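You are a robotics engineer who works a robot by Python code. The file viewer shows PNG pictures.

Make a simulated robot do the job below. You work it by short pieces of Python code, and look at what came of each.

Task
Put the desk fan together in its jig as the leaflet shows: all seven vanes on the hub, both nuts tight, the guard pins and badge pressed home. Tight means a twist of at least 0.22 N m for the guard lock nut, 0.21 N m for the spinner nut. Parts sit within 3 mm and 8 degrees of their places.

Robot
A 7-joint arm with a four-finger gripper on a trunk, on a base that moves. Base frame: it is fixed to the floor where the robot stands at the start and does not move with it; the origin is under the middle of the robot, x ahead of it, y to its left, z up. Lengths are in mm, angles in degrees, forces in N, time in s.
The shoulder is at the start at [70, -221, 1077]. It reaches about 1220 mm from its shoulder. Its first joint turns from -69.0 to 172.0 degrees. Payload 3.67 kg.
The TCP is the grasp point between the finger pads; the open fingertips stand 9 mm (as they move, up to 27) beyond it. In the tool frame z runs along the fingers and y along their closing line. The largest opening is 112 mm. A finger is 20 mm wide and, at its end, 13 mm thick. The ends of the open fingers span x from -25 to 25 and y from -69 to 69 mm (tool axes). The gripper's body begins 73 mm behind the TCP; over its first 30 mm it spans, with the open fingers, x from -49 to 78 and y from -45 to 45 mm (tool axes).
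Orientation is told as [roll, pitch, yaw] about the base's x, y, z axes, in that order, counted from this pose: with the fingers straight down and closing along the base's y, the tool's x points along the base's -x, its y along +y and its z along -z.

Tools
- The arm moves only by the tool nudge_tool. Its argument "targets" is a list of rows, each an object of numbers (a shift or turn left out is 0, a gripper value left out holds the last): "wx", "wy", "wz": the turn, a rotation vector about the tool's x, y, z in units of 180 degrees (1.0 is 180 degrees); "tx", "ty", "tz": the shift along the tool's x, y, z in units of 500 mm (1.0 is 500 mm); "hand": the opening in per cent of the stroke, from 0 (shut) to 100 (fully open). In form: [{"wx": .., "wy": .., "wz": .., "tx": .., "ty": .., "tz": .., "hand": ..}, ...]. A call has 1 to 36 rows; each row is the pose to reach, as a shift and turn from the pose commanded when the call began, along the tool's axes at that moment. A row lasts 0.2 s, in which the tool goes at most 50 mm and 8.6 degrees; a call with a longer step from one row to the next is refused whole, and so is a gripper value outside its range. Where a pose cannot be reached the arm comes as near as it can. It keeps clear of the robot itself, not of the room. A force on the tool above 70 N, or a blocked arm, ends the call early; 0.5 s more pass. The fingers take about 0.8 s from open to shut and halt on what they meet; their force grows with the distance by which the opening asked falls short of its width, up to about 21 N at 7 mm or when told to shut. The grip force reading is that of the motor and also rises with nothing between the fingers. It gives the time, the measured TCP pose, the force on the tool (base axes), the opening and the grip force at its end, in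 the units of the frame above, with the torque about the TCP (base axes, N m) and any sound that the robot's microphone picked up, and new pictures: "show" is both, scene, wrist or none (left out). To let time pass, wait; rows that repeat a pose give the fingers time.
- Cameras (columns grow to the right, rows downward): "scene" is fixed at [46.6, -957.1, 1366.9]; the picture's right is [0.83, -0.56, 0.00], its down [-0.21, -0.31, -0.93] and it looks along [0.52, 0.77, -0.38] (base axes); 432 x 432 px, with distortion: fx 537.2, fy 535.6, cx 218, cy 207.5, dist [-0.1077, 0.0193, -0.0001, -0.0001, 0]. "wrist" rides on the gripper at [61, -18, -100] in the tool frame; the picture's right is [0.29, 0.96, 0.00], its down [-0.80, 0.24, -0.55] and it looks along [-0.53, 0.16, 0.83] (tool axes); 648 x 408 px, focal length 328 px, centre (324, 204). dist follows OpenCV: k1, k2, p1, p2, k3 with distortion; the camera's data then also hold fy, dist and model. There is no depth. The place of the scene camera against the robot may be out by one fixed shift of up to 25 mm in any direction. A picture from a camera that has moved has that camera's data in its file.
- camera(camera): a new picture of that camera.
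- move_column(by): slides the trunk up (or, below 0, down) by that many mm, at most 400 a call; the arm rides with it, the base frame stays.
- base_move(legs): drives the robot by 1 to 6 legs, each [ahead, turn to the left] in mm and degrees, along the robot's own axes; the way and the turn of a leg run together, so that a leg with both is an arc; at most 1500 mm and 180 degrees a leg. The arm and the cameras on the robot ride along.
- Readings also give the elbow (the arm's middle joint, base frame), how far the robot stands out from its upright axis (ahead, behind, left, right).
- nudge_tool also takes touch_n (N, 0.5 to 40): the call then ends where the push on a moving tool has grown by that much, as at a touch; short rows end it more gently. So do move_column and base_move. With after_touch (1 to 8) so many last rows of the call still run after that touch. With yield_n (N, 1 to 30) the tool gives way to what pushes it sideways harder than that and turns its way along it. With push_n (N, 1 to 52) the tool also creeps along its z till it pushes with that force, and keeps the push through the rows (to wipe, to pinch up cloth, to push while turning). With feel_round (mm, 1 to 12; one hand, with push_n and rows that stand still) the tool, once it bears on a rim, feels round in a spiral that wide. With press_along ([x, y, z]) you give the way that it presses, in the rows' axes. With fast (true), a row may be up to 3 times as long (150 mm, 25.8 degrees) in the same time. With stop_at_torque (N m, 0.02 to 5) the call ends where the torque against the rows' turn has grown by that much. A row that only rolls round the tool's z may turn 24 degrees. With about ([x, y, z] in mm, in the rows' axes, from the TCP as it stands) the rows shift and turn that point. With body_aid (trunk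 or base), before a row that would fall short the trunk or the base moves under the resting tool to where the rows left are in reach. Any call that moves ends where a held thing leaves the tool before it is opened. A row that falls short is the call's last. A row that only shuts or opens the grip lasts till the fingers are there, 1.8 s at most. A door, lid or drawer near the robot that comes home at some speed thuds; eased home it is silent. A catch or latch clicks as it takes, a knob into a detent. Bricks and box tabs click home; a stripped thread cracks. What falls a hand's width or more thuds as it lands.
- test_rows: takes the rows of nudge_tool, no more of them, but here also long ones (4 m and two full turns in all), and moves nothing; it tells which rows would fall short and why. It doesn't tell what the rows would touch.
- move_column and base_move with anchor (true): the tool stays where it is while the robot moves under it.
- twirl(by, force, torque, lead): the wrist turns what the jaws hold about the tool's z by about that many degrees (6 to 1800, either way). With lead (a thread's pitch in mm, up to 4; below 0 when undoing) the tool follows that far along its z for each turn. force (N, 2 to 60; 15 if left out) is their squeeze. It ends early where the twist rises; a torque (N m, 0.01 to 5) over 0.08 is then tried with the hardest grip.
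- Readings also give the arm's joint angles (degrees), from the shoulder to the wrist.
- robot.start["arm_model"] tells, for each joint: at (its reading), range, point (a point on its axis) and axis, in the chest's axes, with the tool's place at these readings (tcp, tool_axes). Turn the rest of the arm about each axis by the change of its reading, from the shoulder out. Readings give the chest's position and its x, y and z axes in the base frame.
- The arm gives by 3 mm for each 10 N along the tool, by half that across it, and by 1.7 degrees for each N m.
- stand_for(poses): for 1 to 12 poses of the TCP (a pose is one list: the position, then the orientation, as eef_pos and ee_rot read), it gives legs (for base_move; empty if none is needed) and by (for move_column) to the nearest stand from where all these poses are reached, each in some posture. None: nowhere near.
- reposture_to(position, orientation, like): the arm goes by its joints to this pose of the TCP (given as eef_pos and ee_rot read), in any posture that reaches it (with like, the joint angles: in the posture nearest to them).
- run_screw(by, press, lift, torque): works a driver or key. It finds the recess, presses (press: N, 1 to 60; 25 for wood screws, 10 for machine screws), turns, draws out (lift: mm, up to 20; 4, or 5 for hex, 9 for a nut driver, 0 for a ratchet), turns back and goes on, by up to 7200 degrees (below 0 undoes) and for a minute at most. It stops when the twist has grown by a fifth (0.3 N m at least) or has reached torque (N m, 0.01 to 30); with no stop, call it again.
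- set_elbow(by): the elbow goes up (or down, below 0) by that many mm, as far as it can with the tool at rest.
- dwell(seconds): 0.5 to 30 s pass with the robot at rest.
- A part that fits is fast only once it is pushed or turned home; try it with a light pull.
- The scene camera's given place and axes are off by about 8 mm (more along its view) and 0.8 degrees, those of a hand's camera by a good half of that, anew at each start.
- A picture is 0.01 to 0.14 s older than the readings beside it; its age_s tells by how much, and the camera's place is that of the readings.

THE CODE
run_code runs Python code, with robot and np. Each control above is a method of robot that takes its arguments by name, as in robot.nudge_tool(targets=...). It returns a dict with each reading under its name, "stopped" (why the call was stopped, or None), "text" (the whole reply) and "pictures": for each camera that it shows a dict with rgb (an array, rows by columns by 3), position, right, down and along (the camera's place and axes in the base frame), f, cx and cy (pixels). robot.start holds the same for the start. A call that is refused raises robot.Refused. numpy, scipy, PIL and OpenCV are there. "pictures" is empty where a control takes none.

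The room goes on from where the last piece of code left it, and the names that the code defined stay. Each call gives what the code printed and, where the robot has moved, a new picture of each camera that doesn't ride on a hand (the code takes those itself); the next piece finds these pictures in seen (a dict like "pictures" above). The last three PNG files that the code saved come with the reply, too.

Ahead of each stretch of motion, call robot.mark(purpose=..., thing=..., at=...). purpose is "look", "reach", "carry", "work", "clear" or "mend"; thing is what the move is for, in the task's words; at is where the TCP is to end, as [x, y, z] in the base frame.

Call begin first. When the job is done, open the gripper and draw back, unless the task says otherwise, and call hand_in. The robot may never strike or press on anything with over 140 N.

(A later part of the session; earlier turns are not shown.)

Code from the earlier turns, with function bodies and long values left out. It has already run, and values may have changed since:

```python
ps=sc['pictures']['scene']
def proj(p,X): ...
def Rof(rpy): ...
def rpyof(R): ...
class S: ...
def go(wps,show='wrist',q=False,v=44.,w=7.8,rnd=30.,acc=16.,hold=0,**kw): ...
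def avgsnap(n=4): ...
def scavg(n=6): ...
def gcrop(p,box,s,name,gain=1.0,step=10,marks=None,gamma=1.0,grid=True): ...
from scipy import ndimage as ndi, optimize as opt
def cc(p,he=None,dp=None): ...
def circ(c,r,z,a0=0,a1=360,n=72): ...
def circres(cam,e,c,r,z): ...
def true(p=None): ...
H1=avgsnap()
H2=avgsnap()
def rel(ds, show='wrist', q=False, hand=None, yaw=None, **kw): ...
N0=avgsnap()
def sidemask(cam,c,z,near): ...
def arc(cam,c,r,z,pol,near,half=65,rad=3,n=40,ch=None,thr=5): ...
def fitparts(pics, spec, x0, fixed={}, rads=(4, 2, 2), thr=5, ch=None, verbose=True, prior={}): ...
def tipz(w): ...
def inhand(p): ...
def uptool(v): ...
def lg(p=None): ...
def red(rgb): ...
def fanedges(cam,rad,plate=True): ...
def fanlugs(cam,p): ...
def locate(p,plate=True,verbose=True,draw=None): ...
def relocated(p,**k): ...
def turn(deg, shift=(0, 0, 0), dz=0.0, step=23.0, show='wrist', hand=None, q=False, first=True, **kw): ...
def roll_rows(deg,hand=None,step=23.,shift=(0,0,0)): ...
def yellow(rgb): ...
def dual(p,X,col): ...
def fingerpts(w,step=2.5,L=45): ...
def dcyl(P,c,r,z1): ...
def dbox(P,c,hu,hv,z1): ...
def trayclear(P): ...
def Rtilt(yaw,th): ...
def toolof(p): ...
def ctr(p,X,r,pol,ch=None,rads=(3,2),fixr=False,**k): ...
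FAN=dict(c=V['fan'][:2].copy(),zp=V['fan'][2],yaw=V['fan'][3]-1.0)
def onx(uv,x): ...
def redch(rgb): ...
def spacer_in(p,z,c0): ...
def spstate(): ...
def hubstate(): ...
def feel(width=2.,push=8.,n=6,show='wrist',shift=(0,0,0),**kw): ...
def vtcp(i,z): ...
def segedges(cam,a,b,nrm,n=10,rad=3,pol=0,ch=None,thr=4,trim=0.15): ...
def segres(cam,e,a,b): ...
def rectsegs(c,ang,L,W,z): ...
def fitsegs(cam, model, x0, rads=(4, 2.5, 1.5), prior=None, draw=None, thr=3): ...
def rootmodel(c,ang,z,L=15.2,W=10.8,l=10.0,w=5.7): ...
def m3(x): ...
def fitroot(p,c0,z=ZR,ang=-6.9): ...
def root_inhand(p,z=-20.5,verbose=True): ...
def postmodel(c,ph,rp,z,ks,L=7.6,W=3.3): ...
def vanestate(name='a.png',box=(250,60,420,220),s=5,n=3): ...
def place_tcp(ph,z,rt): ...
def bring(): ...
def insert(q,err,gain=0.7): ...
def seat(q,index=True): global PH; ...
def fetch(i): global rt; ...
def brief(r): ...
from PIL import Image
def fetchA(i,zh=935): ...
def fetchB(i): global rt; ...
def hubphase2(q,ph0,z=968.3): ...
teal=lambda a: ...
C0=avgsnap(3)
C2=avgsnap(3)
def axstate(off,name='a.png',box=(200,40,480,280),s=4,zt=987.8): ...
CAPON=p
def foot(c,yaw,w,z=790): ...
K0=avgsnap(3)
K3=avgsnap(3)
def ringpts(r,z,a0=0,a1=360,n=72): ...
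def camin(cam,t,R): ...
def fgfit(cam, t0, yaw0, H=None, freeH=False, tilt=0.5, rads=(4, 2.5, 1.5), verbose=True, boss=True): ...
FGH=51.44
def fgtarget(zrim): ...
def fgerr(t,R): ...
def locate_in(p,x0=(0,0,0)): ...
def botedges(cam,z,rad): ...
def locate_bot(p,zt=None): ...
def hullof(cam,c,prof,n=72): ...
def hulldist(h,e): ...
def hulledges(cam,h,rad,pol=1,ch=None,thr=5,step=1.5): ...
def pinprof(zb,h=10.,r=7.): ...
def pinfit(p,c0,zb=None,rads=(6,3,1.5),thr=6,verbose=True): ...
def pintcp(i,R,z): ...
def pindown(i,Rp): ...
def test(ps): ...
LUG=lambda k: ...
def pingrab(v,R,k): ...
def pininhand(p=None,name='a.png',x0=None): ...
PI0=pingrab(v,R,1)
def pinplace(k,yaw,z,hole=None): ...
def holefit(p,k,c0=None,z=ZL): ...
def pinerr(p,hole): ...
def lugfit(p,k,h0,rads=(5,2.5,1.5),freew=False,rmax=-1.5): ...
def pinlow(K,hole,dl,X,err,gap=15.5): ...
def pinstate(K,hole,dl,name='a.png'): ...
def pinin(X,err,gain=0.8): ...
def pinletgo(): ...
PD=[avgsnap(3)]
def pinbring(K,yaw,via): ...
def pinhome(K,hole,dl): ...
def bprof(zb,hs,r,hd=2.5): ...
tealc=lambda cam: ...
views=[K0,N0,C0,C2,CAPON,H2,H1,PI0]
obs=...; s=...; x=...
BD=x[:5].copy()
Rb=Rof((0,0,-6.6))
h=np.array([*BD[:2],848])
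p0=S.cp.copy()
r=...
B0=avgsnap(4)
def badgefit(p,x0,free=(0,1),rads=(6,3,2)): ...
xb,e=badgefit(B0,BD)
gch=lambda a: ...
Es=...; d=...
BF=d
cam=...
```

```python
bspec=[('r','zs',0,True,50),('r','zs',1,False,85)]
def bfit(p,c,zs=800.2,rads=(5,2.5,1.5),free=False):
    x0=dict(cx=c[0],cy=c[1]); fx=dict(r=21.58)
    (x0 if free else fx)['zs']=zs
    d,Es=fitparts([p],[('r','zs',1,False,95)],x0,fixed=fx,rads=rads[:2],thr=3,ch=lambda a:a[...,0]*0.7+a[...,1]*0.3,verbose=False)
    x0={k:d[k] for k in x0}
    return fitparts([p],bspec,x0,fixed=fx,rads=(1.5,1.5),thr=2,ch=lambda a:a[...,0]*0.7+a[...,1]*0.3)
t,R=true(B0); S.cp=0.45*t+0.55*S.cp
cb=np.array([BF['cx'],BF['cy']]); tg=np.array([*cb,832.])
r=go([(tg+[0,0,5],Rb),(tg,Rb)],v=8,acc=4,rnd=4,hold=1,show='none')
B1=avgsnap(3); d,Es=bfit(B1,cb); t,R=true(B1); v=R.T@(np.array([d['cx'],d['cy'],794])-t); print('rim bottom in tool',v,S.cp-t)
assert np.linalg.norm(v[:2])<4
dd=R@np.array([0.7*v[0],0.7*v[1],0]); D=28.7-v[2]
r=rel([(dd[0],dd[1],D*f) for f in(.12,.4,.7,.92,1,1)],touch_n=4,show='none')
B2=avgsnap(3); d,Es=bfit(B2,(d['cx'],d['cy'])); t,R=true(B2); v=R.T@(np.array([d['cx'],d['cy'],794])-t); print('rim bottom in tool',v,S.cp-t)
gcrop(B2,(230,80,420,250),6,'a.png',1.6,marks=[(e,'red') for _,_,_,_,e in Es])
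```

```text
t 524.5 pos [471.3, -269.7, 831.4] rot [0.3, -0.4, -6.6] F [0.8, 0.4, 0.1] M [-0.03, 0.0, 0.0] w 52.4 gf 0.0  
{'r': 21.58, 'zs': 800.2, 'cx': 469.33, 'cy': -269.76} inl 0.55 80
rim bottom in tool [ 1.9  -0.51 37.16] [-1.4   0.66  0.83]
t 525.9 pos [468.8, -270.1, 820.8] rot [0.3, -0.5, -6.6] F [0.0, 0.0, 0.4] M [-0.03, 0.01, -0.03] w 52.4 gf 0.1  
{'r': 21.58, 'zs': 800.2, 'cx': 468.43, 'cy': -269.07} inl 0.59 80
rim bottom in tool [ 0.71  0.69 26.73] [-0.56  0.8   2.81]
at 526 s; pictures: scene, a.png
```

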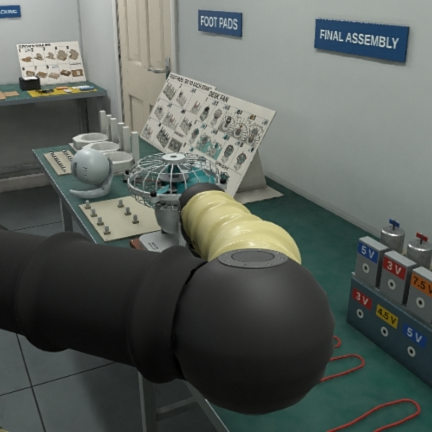

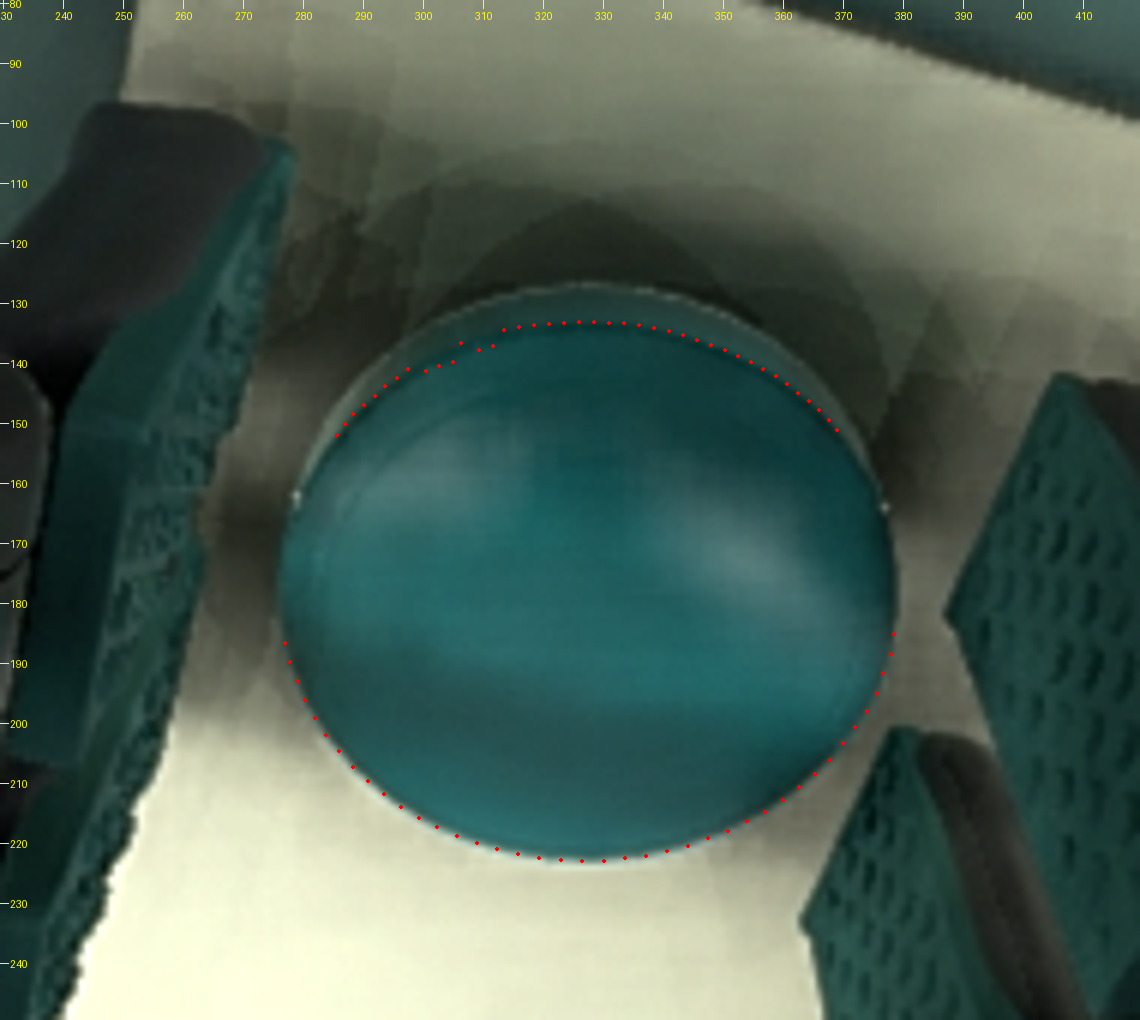

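```python
views=[B2,B1,B0,C0,N0,K0,PI0,C2,K3]
x=np.r_[469.3,-269.2,800.2,21.58,np.zeros(3*len(views))]
for rad in(3,2,1.5):
    obs=[]
    for k,p in enumerate(views):
        cam=cc(p,dp=np.r_[x[4+3*k:7+3*k],0,0,0]); a=cam['rgb'].astype(float)
        e1=arc(cam,x[:2],x[3],x[2],1,False,100,rad,n=70,ch=a[...,0],thr=5)
        if len(e1)>5: obs.append((k,e1,0.15))
        e2=arc(cam,x[:2],x[3],x[2],1 if k<3 else -1,True,45,rad,n=30,ch=a[...,0] if k<3 else a[...,1],thr=3)
        if len(e2)>5: obs.append((k,e2,0.))
    f=lambda x:np.concatenate([circres(cc(views[k],dp=np.r_[x[4+3*k:7+3*k],0,0,0]),e,x[:2],x[3],x[2])+b for k,e,b in obs]+[x[4:]/0.7*0.7])
    s=opt.least_squares(f,x,loss='cauchy',f_scale=0.5); x=s.x
print(x[:4],(abs(s.fun)<.5).mean()); print(x[4:].reshape(-1,3).round(1).T)
t,R=true(B2); t=t+x[4:7]; v=R.T@(np.r_[x[:2],x[2]-6.3]-t); print('rim bottom in tool',v); BR=x[3]
```

```text
[ 469.25 -269.29  799.61   21.66] 0.9080590238365494
[[ 1.1  0.2 -0.3 -0.2  0.  -0.2  0.8  0.2 -0.3]
 [-0.   0.4 -0.2 -0.6  0.  -0.1 -0.1  0.2  0.2]
 [-1.1 -1.5 -1.   0.4  0.1 -0.  -0.2  0.1  0.3]]
rim bottom in tool [ 0.98  0.48 26.28]
at 526 s; pictures: none, as the robot has not moved
```

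```python
dd=R@np.array([0.6*v[0],0.6*v[1],0]); dd[2]=1.2
r=rel([dd]*5,hand=[45,42,36,24,0],show='none')
assert 38<r['gripper_width']<45
B3=avgsnap(3); print(true(B3)[0])
robot.mark(purpose='carry',thing='badge',at=[*FAN['c'],1046])
r=rel([(0,0,3),(0,0,8),(0,0,16),(0,0,28)],touch_n=12,show='none')
B4=avgsnap(4)
def binhand(p,name='a.png',x0=(0,0,-22.)):
    cam=cc(inhand(p)); a=cam['rgb'].astype(float); x=np.array(x0,float)
    for rad in(4,2,1.5):
        e1=arc(cam,x[:2],BR,x[2],1,False,60,rad,n=60,ch=a[...,0],thr=5)
        e2=arc(cam,x[:2],BR,x[2]-6.3,1,True,50,rad,n=50,ch=a[...,0],thr=5)
        s=opt.least_squares(lambda x:np.r_[circres(cam,e1,x[:2],BR,x[2])+.15,circres(cam,e2,x[:2],BR,x[2]-6.3)+.15,x[0]*1.0,x[1]*1.0],x,loss='cauchy',f_scale=0.5); x=s.x
    S.bd=np.array([-x[0],x[1],-x[2]+6.3]); print('   badge bottom in tool',S.bd,len(e1),len(e2),(abs(s.fun)<.5).mean())
    if name: gcrop(p,(230,80,420,250),6,name,1.4,marks=[(e1,'red'),(e2,'red')])
binhand(B4)
ps8=scavg(); gcrop(ps8,(150,280,250,370),10,'b.png',1.4)
```

```text
t 527.7 pos [468.9, -270.1, 822.1] rot [0.5, -0.4, -6.6] F [-0.5, 0.6, 1.5] M [0.01, 0.03, 0.0] w 41.3 gf 21.1  
[ 468.88 -269.85  821.98]
t 529.4 pos [466.7, -268.9, 851.8] rot [0.5, -0.5, -6.6] F [0.0, 0.7, -0.1] M [0.05, 0.01, 0.02] w 41.3 gf 20.7  
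   badge bottom in tool [ 0.43 -0.18 28.53] 53 49 0.9903846153846154
at 529 s; pictures: scene, a.png, b.png
```

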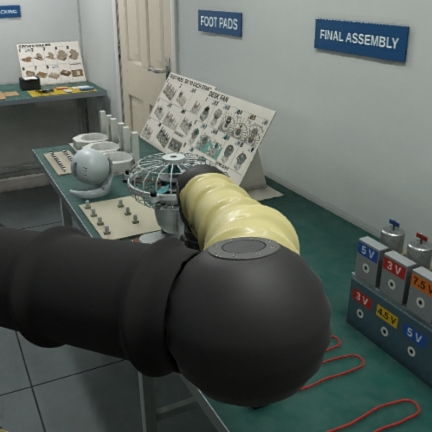

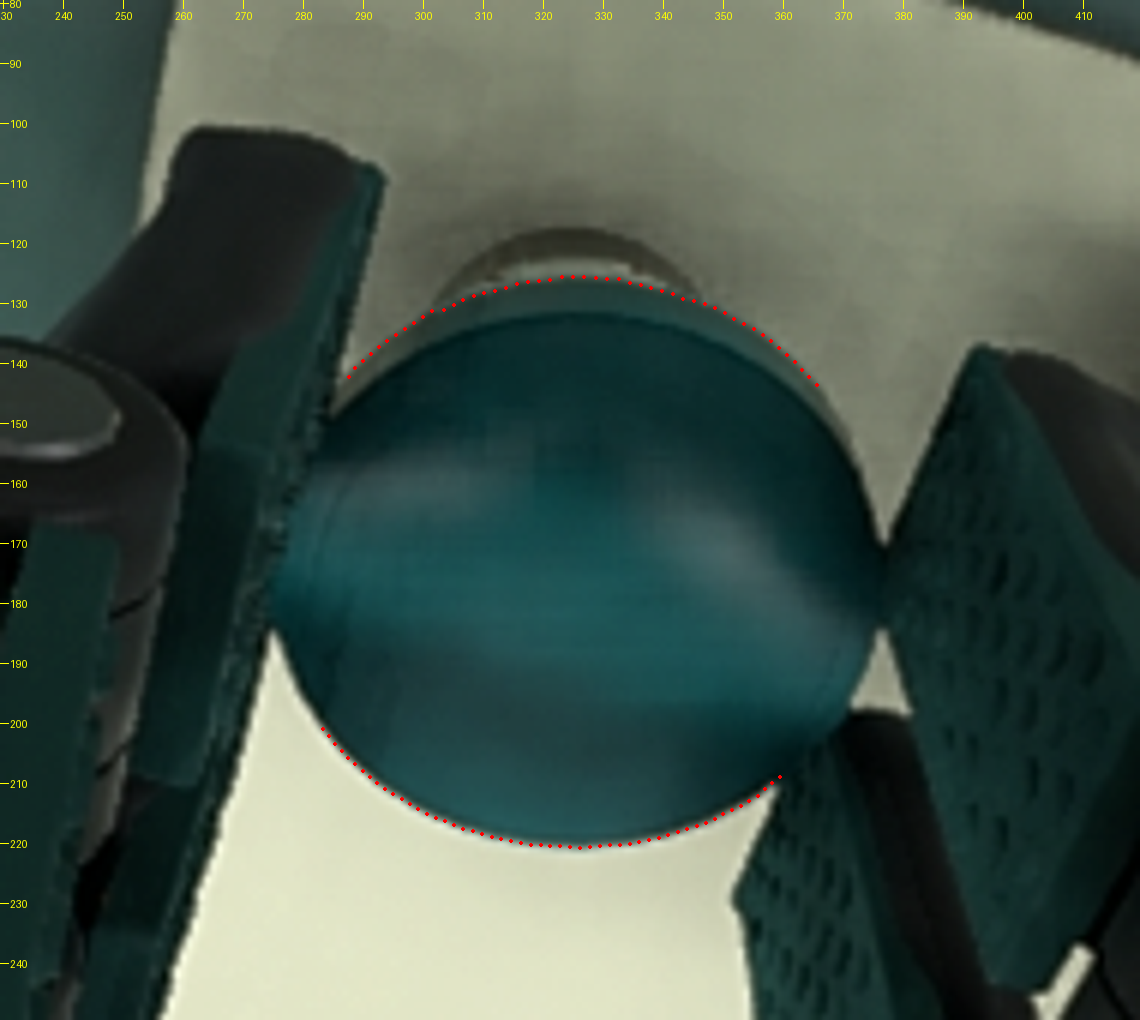

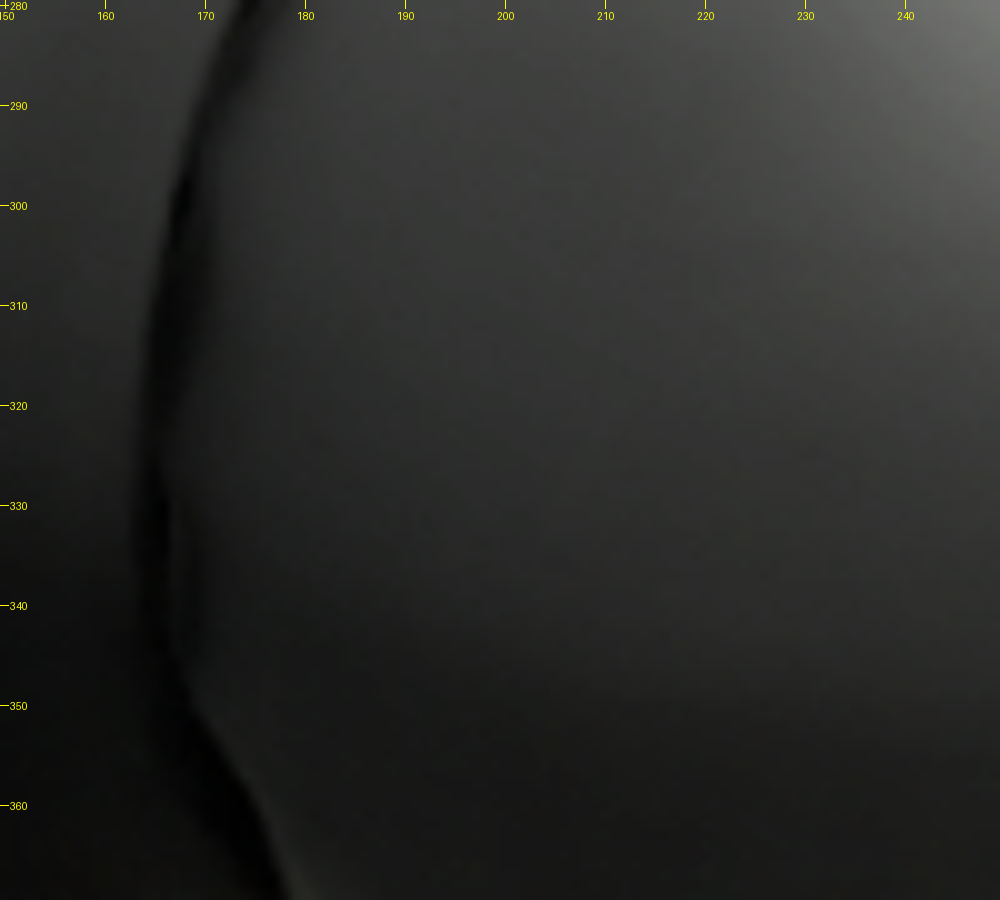

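```python
ZB=966.3+FGH
tg=np.array([*(FAN['c']+[0.3,0.1]-(Rb@[S.bd[0],S.bd[1],0])[:2]),ZB+S.bd[2]+27])
S.cp=0.6*true(B4)[0]+0.4*S.cp; p0=S.cp.copy()
r=go([(p0+[0,0,70],Rb),(np.array([505,-165,1075]),Rb),(tg+[0,0,20],Rb),(tg,Rb)],rnd=26,acc=12,hold=2,show='none'); assert r['stopped'] is None
def bstate(name='a.png',box=(60,0,580,320),s=2.8):
    p=avgsnap(4); binhand(p,None,(-S.bd[0],S.bd[1],6.3-S.bd[2])); t,R=true(p)
    (tq,Rq),xq,mk=fgfit(cc(p),[*FAN['c'],966.3],39.17,tilt=0.15,rads=(5,2.5,1.5))
    top=tq+Rq@[0,0,FGH]; X=t+R@S.bd; err=X[:2]-top[:2]; gap=X[2]-top[2]
    print('   gap',round(gap,1),'ERR',err,'cmd-true',S.cp-t,'rpy',rpyof(R)); gcrop(p,box,s,name,1.1,marks=mk); return p,gap,err
B5,gap,err=bstate('b.png'); assert np.linalg.norm(err)<6
dx,dy=-0.55*err; dz=13.5-gap
r=rel([(dx*.6,dy*.6,dz*.25),(dx,dy,dz*.55),(dx,dy,dz*.85),(dx,dy,dz),(dx,dy,dz)],show='none',touch_n=5)
B6,gap,err=bstate()
```

```text
t 533.0 pos [602.9, 72.0, 1073.2] rot [0.5, -0.4, -6.6] F [0.0, 0.7, 0.3] M [0.03, -0.01, 0.01] w 41.3 gf 21.3  
   badge bottom in tool [ 0.3  -0.07 29.01] 52 49 0.9611650485436893
guard [603.36  71.81 966.42  -0.07   0.12  39.17  51.44] inl 137 162 lugs [] []
   gap 26.2 ERR [-0.3   0.53] cmd-true [1.11 0.28 0.24] rpy [ 0.46 -0.34 -6.64]
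t 534.2 pos [602.6, 70.4, 1061.8] rot [0.4, -0.4, -6.6] F [0.4, 0.2, -0.3] M [0.01, -0.01, 0.01] w 41.3 gf 20.7  
   badge bottom in tool [-0.18 -0.   29.6 ] 52 49 0.9029126213592233
guard [602.79  71.37 966.37   0.01   0.05  39.17  51.44] inl 138 167 lugs [] []
   gap 14.5 ERR [ 0.06 -0.71] cmd-true [ 2.02  1.74 -1.26] rpy [ 0.42 -0.34 -6.64]
at 534 s; pictures: scene, b.png, a.png
```

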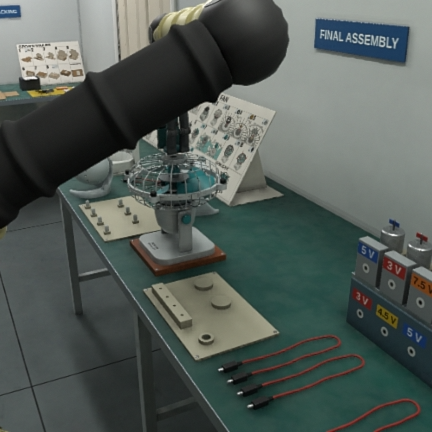

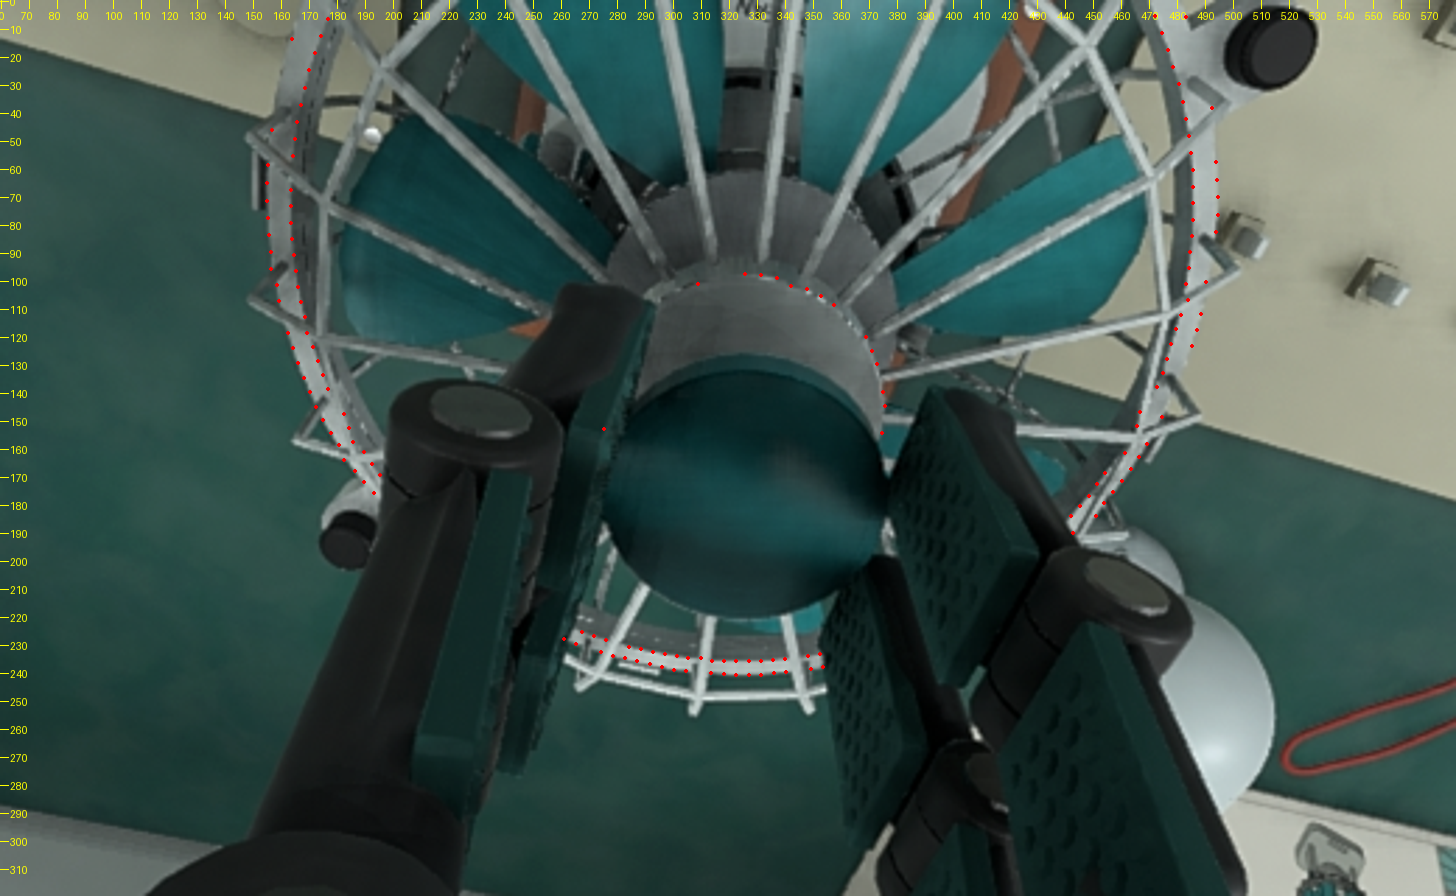

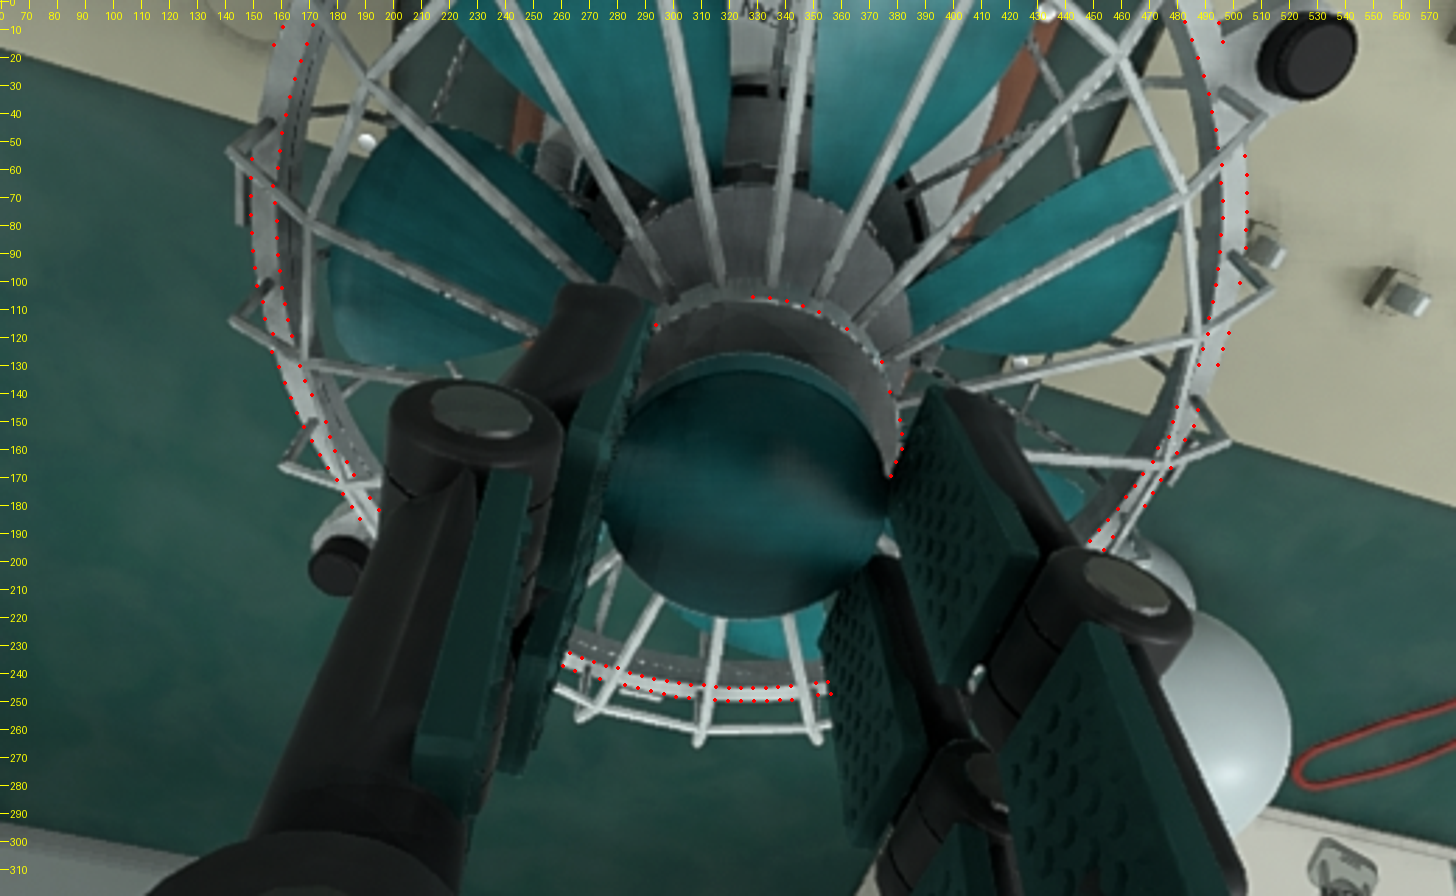

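```python
S.bd=np.array([0.35,-0.12,28.7]); BD0=S.bd.copy()
def bstate(name='a.png',box=(60,0,580,320),s=2.8):
    p=avgsnap(4); t,R=true(p)
    (tq,Rq),xq,mk=fgfit(cc(p),[*FAN['c'],966.3],39.17,tilt=0.15,rads=(5,2.5,1.5))
    top=tq+Rq@[0,0,FGH]; X=t+R@BD0; err=X[:2]-top[:2]; gap=X[2]-top[2]
    print('   gap',round(gap,1),'ERR',err,'cmd-true',S.cp-t,'rpy',rpyof(R)); gcrop(p,box,s,name,1.1,marks=mk); return p,gap,err
dx,dy=0.2,0.45
r=rel([(dx,dy,-z) for z in(0.5,2,4,6,8,10,12,14,16,18)],touch_n=6,show='none')
B7,gap,err=bstate(box=(220,60,440,250),s=5)
ps9=scavg(); gcrop(ps9,(135,125,215,195),12,'b.png',1.3)
```

```text
t 536.8 pos [601.4, 72.1, 1048.1] rot [0.4, -0.5, -6.6] F [2.8, -1.0, 0.7] M [-0.01, -0.04, 0.03] w 41.3 gf 19.9 STOP: stopped in row 10: the force on the tool changed by as much as was asked; the commanded po
   > heard: snap
guard [601.68  72.31 966.24  -0.06   0.03  39.17  51.44] inl 137 155 lugs [] []
   gap 1.7 ERR [-0.26 -0.08] cmd-true [-0.16 -0.09  0.01] rpy [ 0.41 -0.45 -6.63]
at 537 s; pictures: scene, a.png, b.png
```

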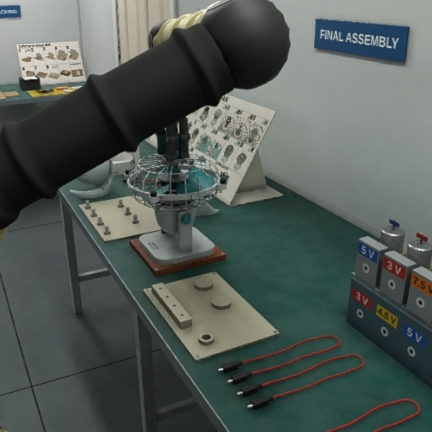

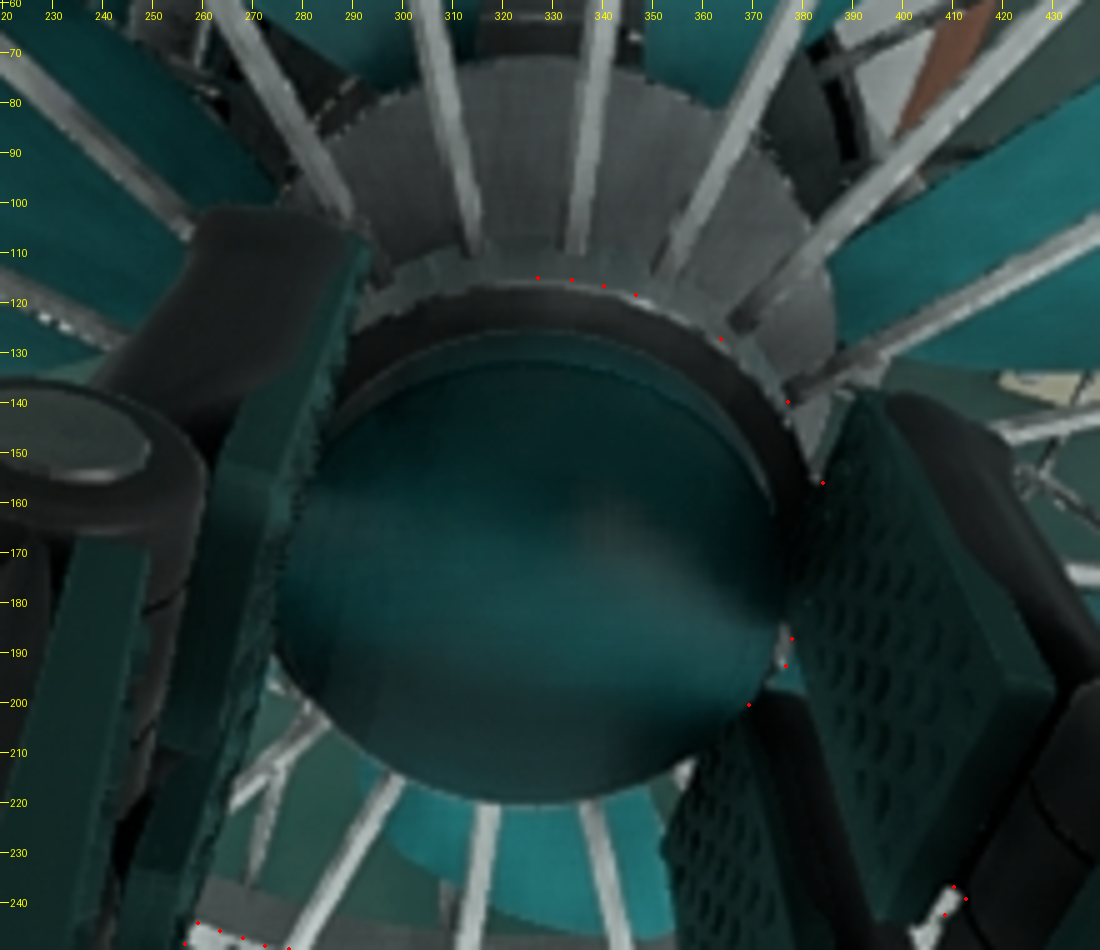

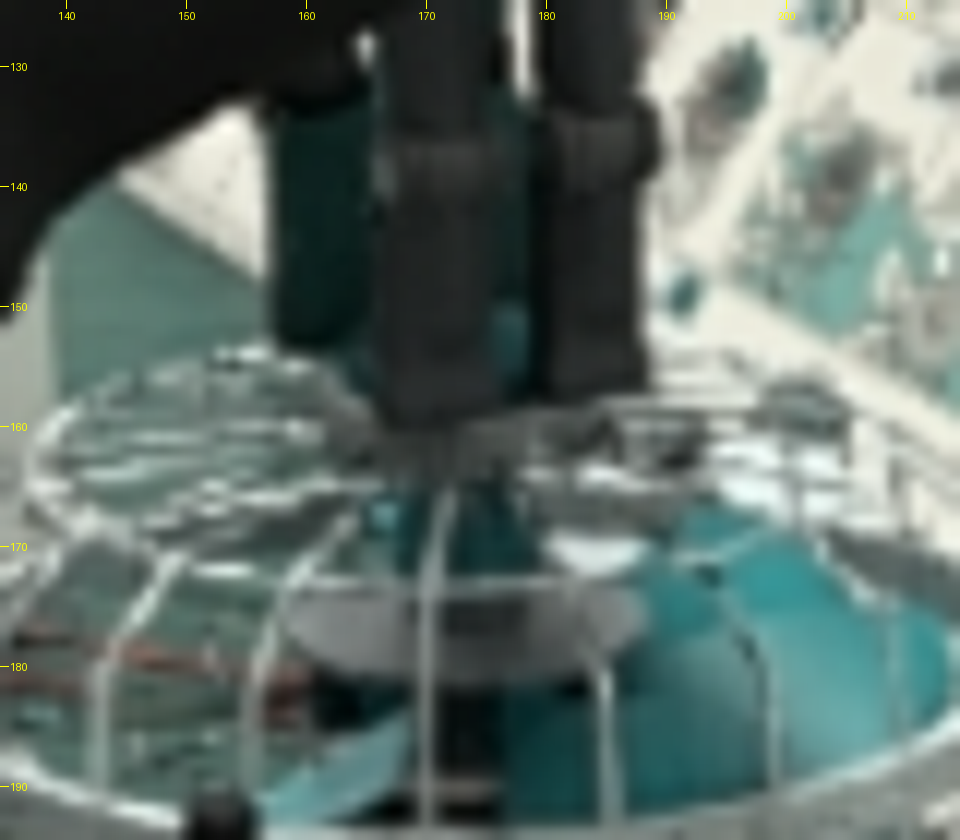

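```python
robot.mark(purpose='work',thing='badge',at=[*FAN['c'],1046.5])
z0=true(B7)[0][2]
r=rel([(0.5,-0.15,-z) for z in np.arange(1.2,10,1.2)],touch_n=16,show='none')
B8,gap,err=bstate('b.png',box=(220,60,440,250),s=5); t=true(B8)[0]
U=t[2]-S.cp[2]+2.2
r=rel([(0,0,U*f) for f in((.25,.5,.72,.9,1,1,1) if U>4 else (.5,1,1,1))],show='none'); print([l for l in r['text'].split('\n') if 'mean force' in l])
B9,gap,err=bstate('a.png',box=(220,60,440,250),s=5)
```

```text
t 538.8 pos [603.3, 71.4, 1048.2] rot [0.4, -0.4, -6.6] F [-0.7, 0.3, 1.9] M [-0.01, 0.05, 0.03] w 41.3 gf 20.7 STOP: stopped in row 8: the force on the tool changed by as much as was asked; the commanded pos
guard [603.55  71.92 966.4   -0.2    0.07  39.17  51.44] inl 132 158 lugs [] []
   gap 1.7 ERR [-0.28 -0.42] cmd-true [-0.19 -0.14 -0.05] rpy [ 0.48 -0.37 -6.62]
t 539.7 pos [603.6, 71.8, 1048.3] rot [0.4, -0.4, -6.6] F [-2.2, -0.3, -1.8] M [0.0, 0.08, 0.01] w 41.3 gf 20.4  
['mean force: [-2.36, -0.73, -2.49]']
guard [603.86  72.34 966.49  -0.16   0.03  39.17  51.44] inl 127 153 lugs [] []
   gap 1.7 ERR [-0.26 -0.4 ] cmd-true [-0.5  -0.55  2.12] rpy [ 0.46 -0.33 -6.63]
at 540 s; pictures: scene, b.png, a.png
```

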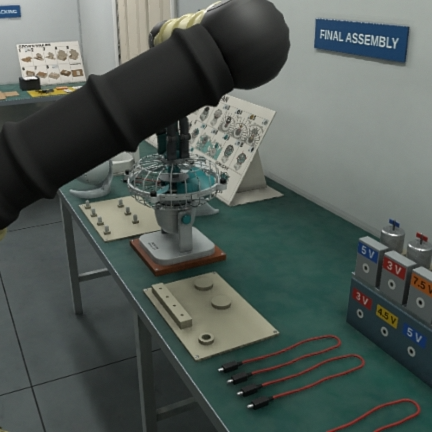

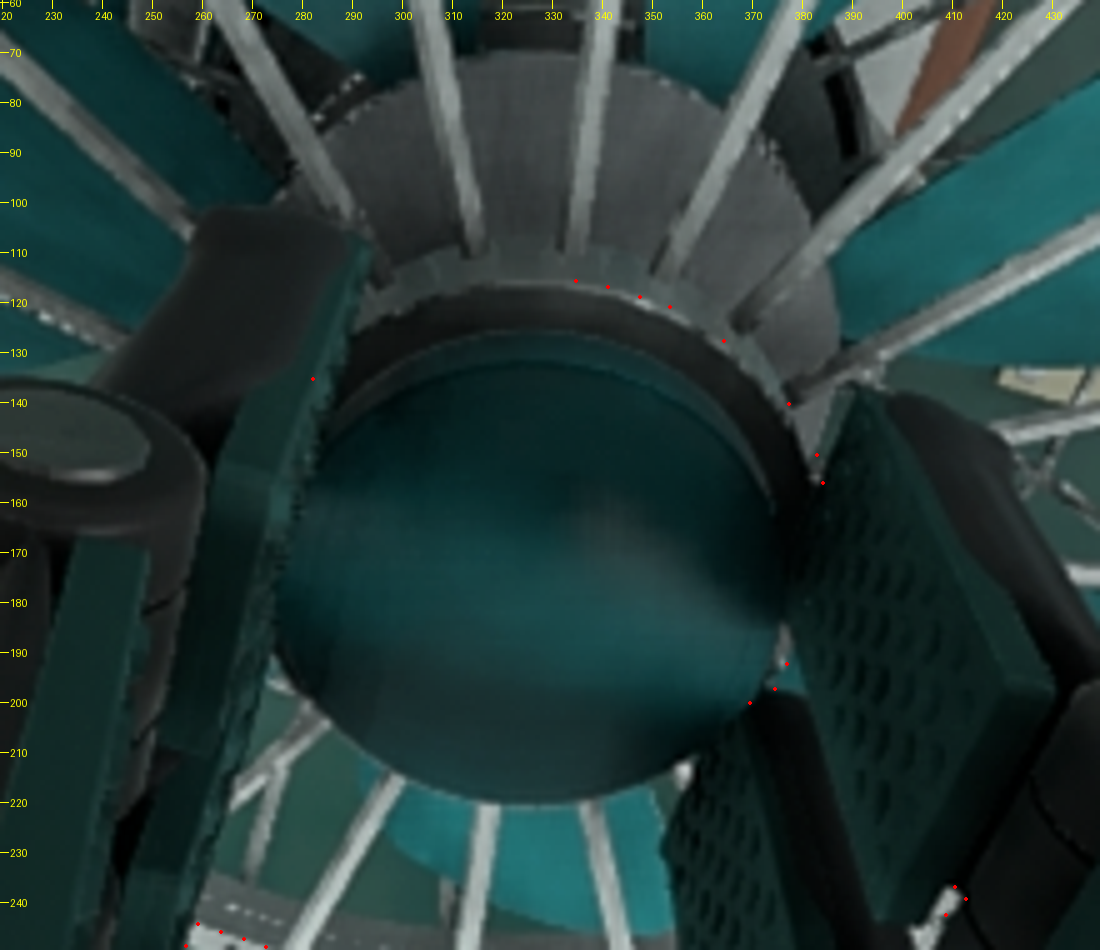

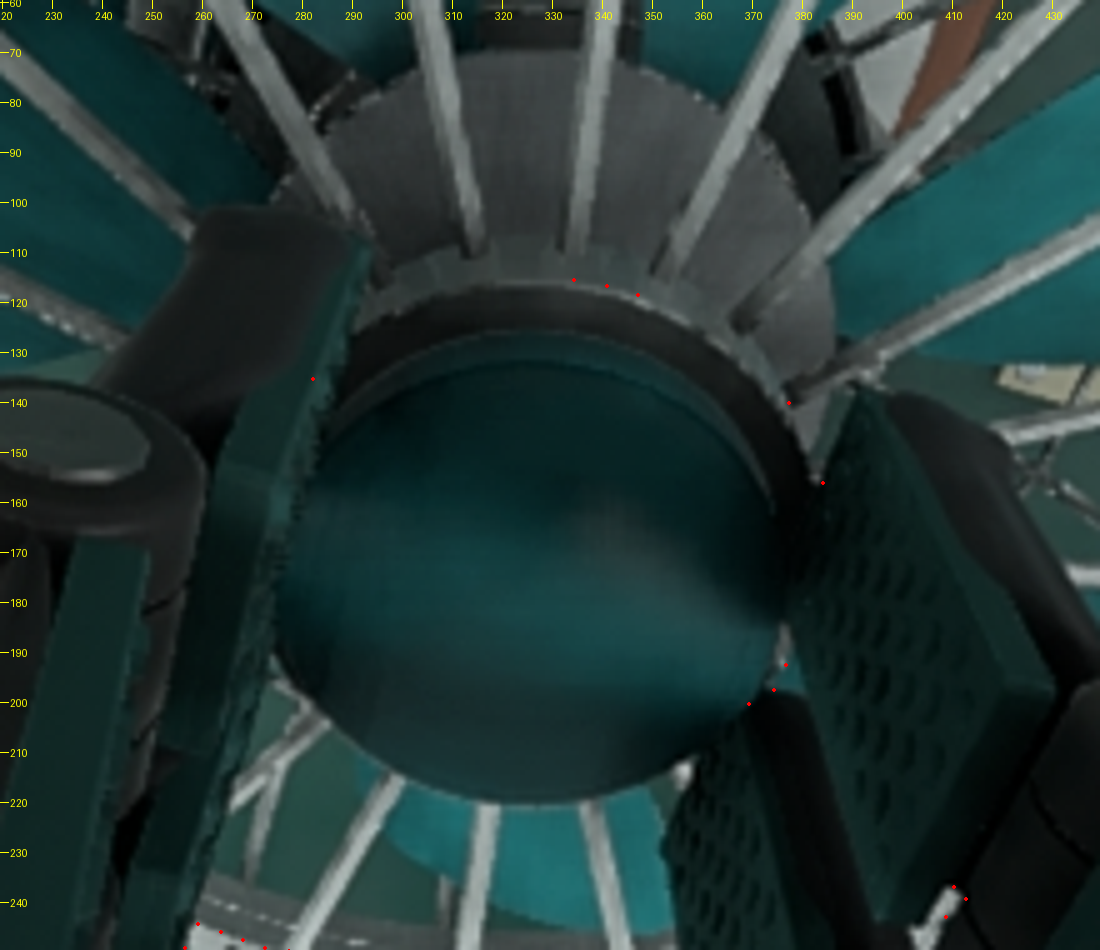

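```python
robot.mark(purpose='clear',thing='badge',at=[505,62,1170])
r=rel([(0,0,-1.0)]*2,hand=[42,50],show='none')
p0=S.cp.copy()
r=go([(p0+[0,0,45],Rb,70),(np.array([505,62,1170.]),Rb,100)],rnd=22,acc=12,hold=2,show='none')
F0=avgsnap(5); psF=scavg()
gcrop(F0,(130,40,520,340),3.8,'a.png',1.15,grid=False)
gcrop(psF,(110,135,245,285),8,'b.png',1.25,grid=False)
a=np.clip(ps['rgb'],0,255).astype(np.uint8); b=np.clip(psF['rgb'],0,255).astype(np.uint8)
Image.fromarray(np.hstack([a,b])).resize((1728,864),Image.LANCZOS).save('c.png')
```

```text
t 540.4 pos [604.6, 72.2, 1049.3] rot [0.4, -0.4, -6.6] F [0.2, 0.4, -0.6] M [0.03, 0.01, 0.0] w 56.3 gf 0.0  
t 542.5 pos [502.6, 61.9, 1170.7] rot [0.0, 0.2, -6.5] F [0.0, 0.0, 0.1] M [-0.01, 0.01, 0.02] w 112.0 gf 0.0
at 543 s; pictures: scene, a.png, b.png, c.png
```

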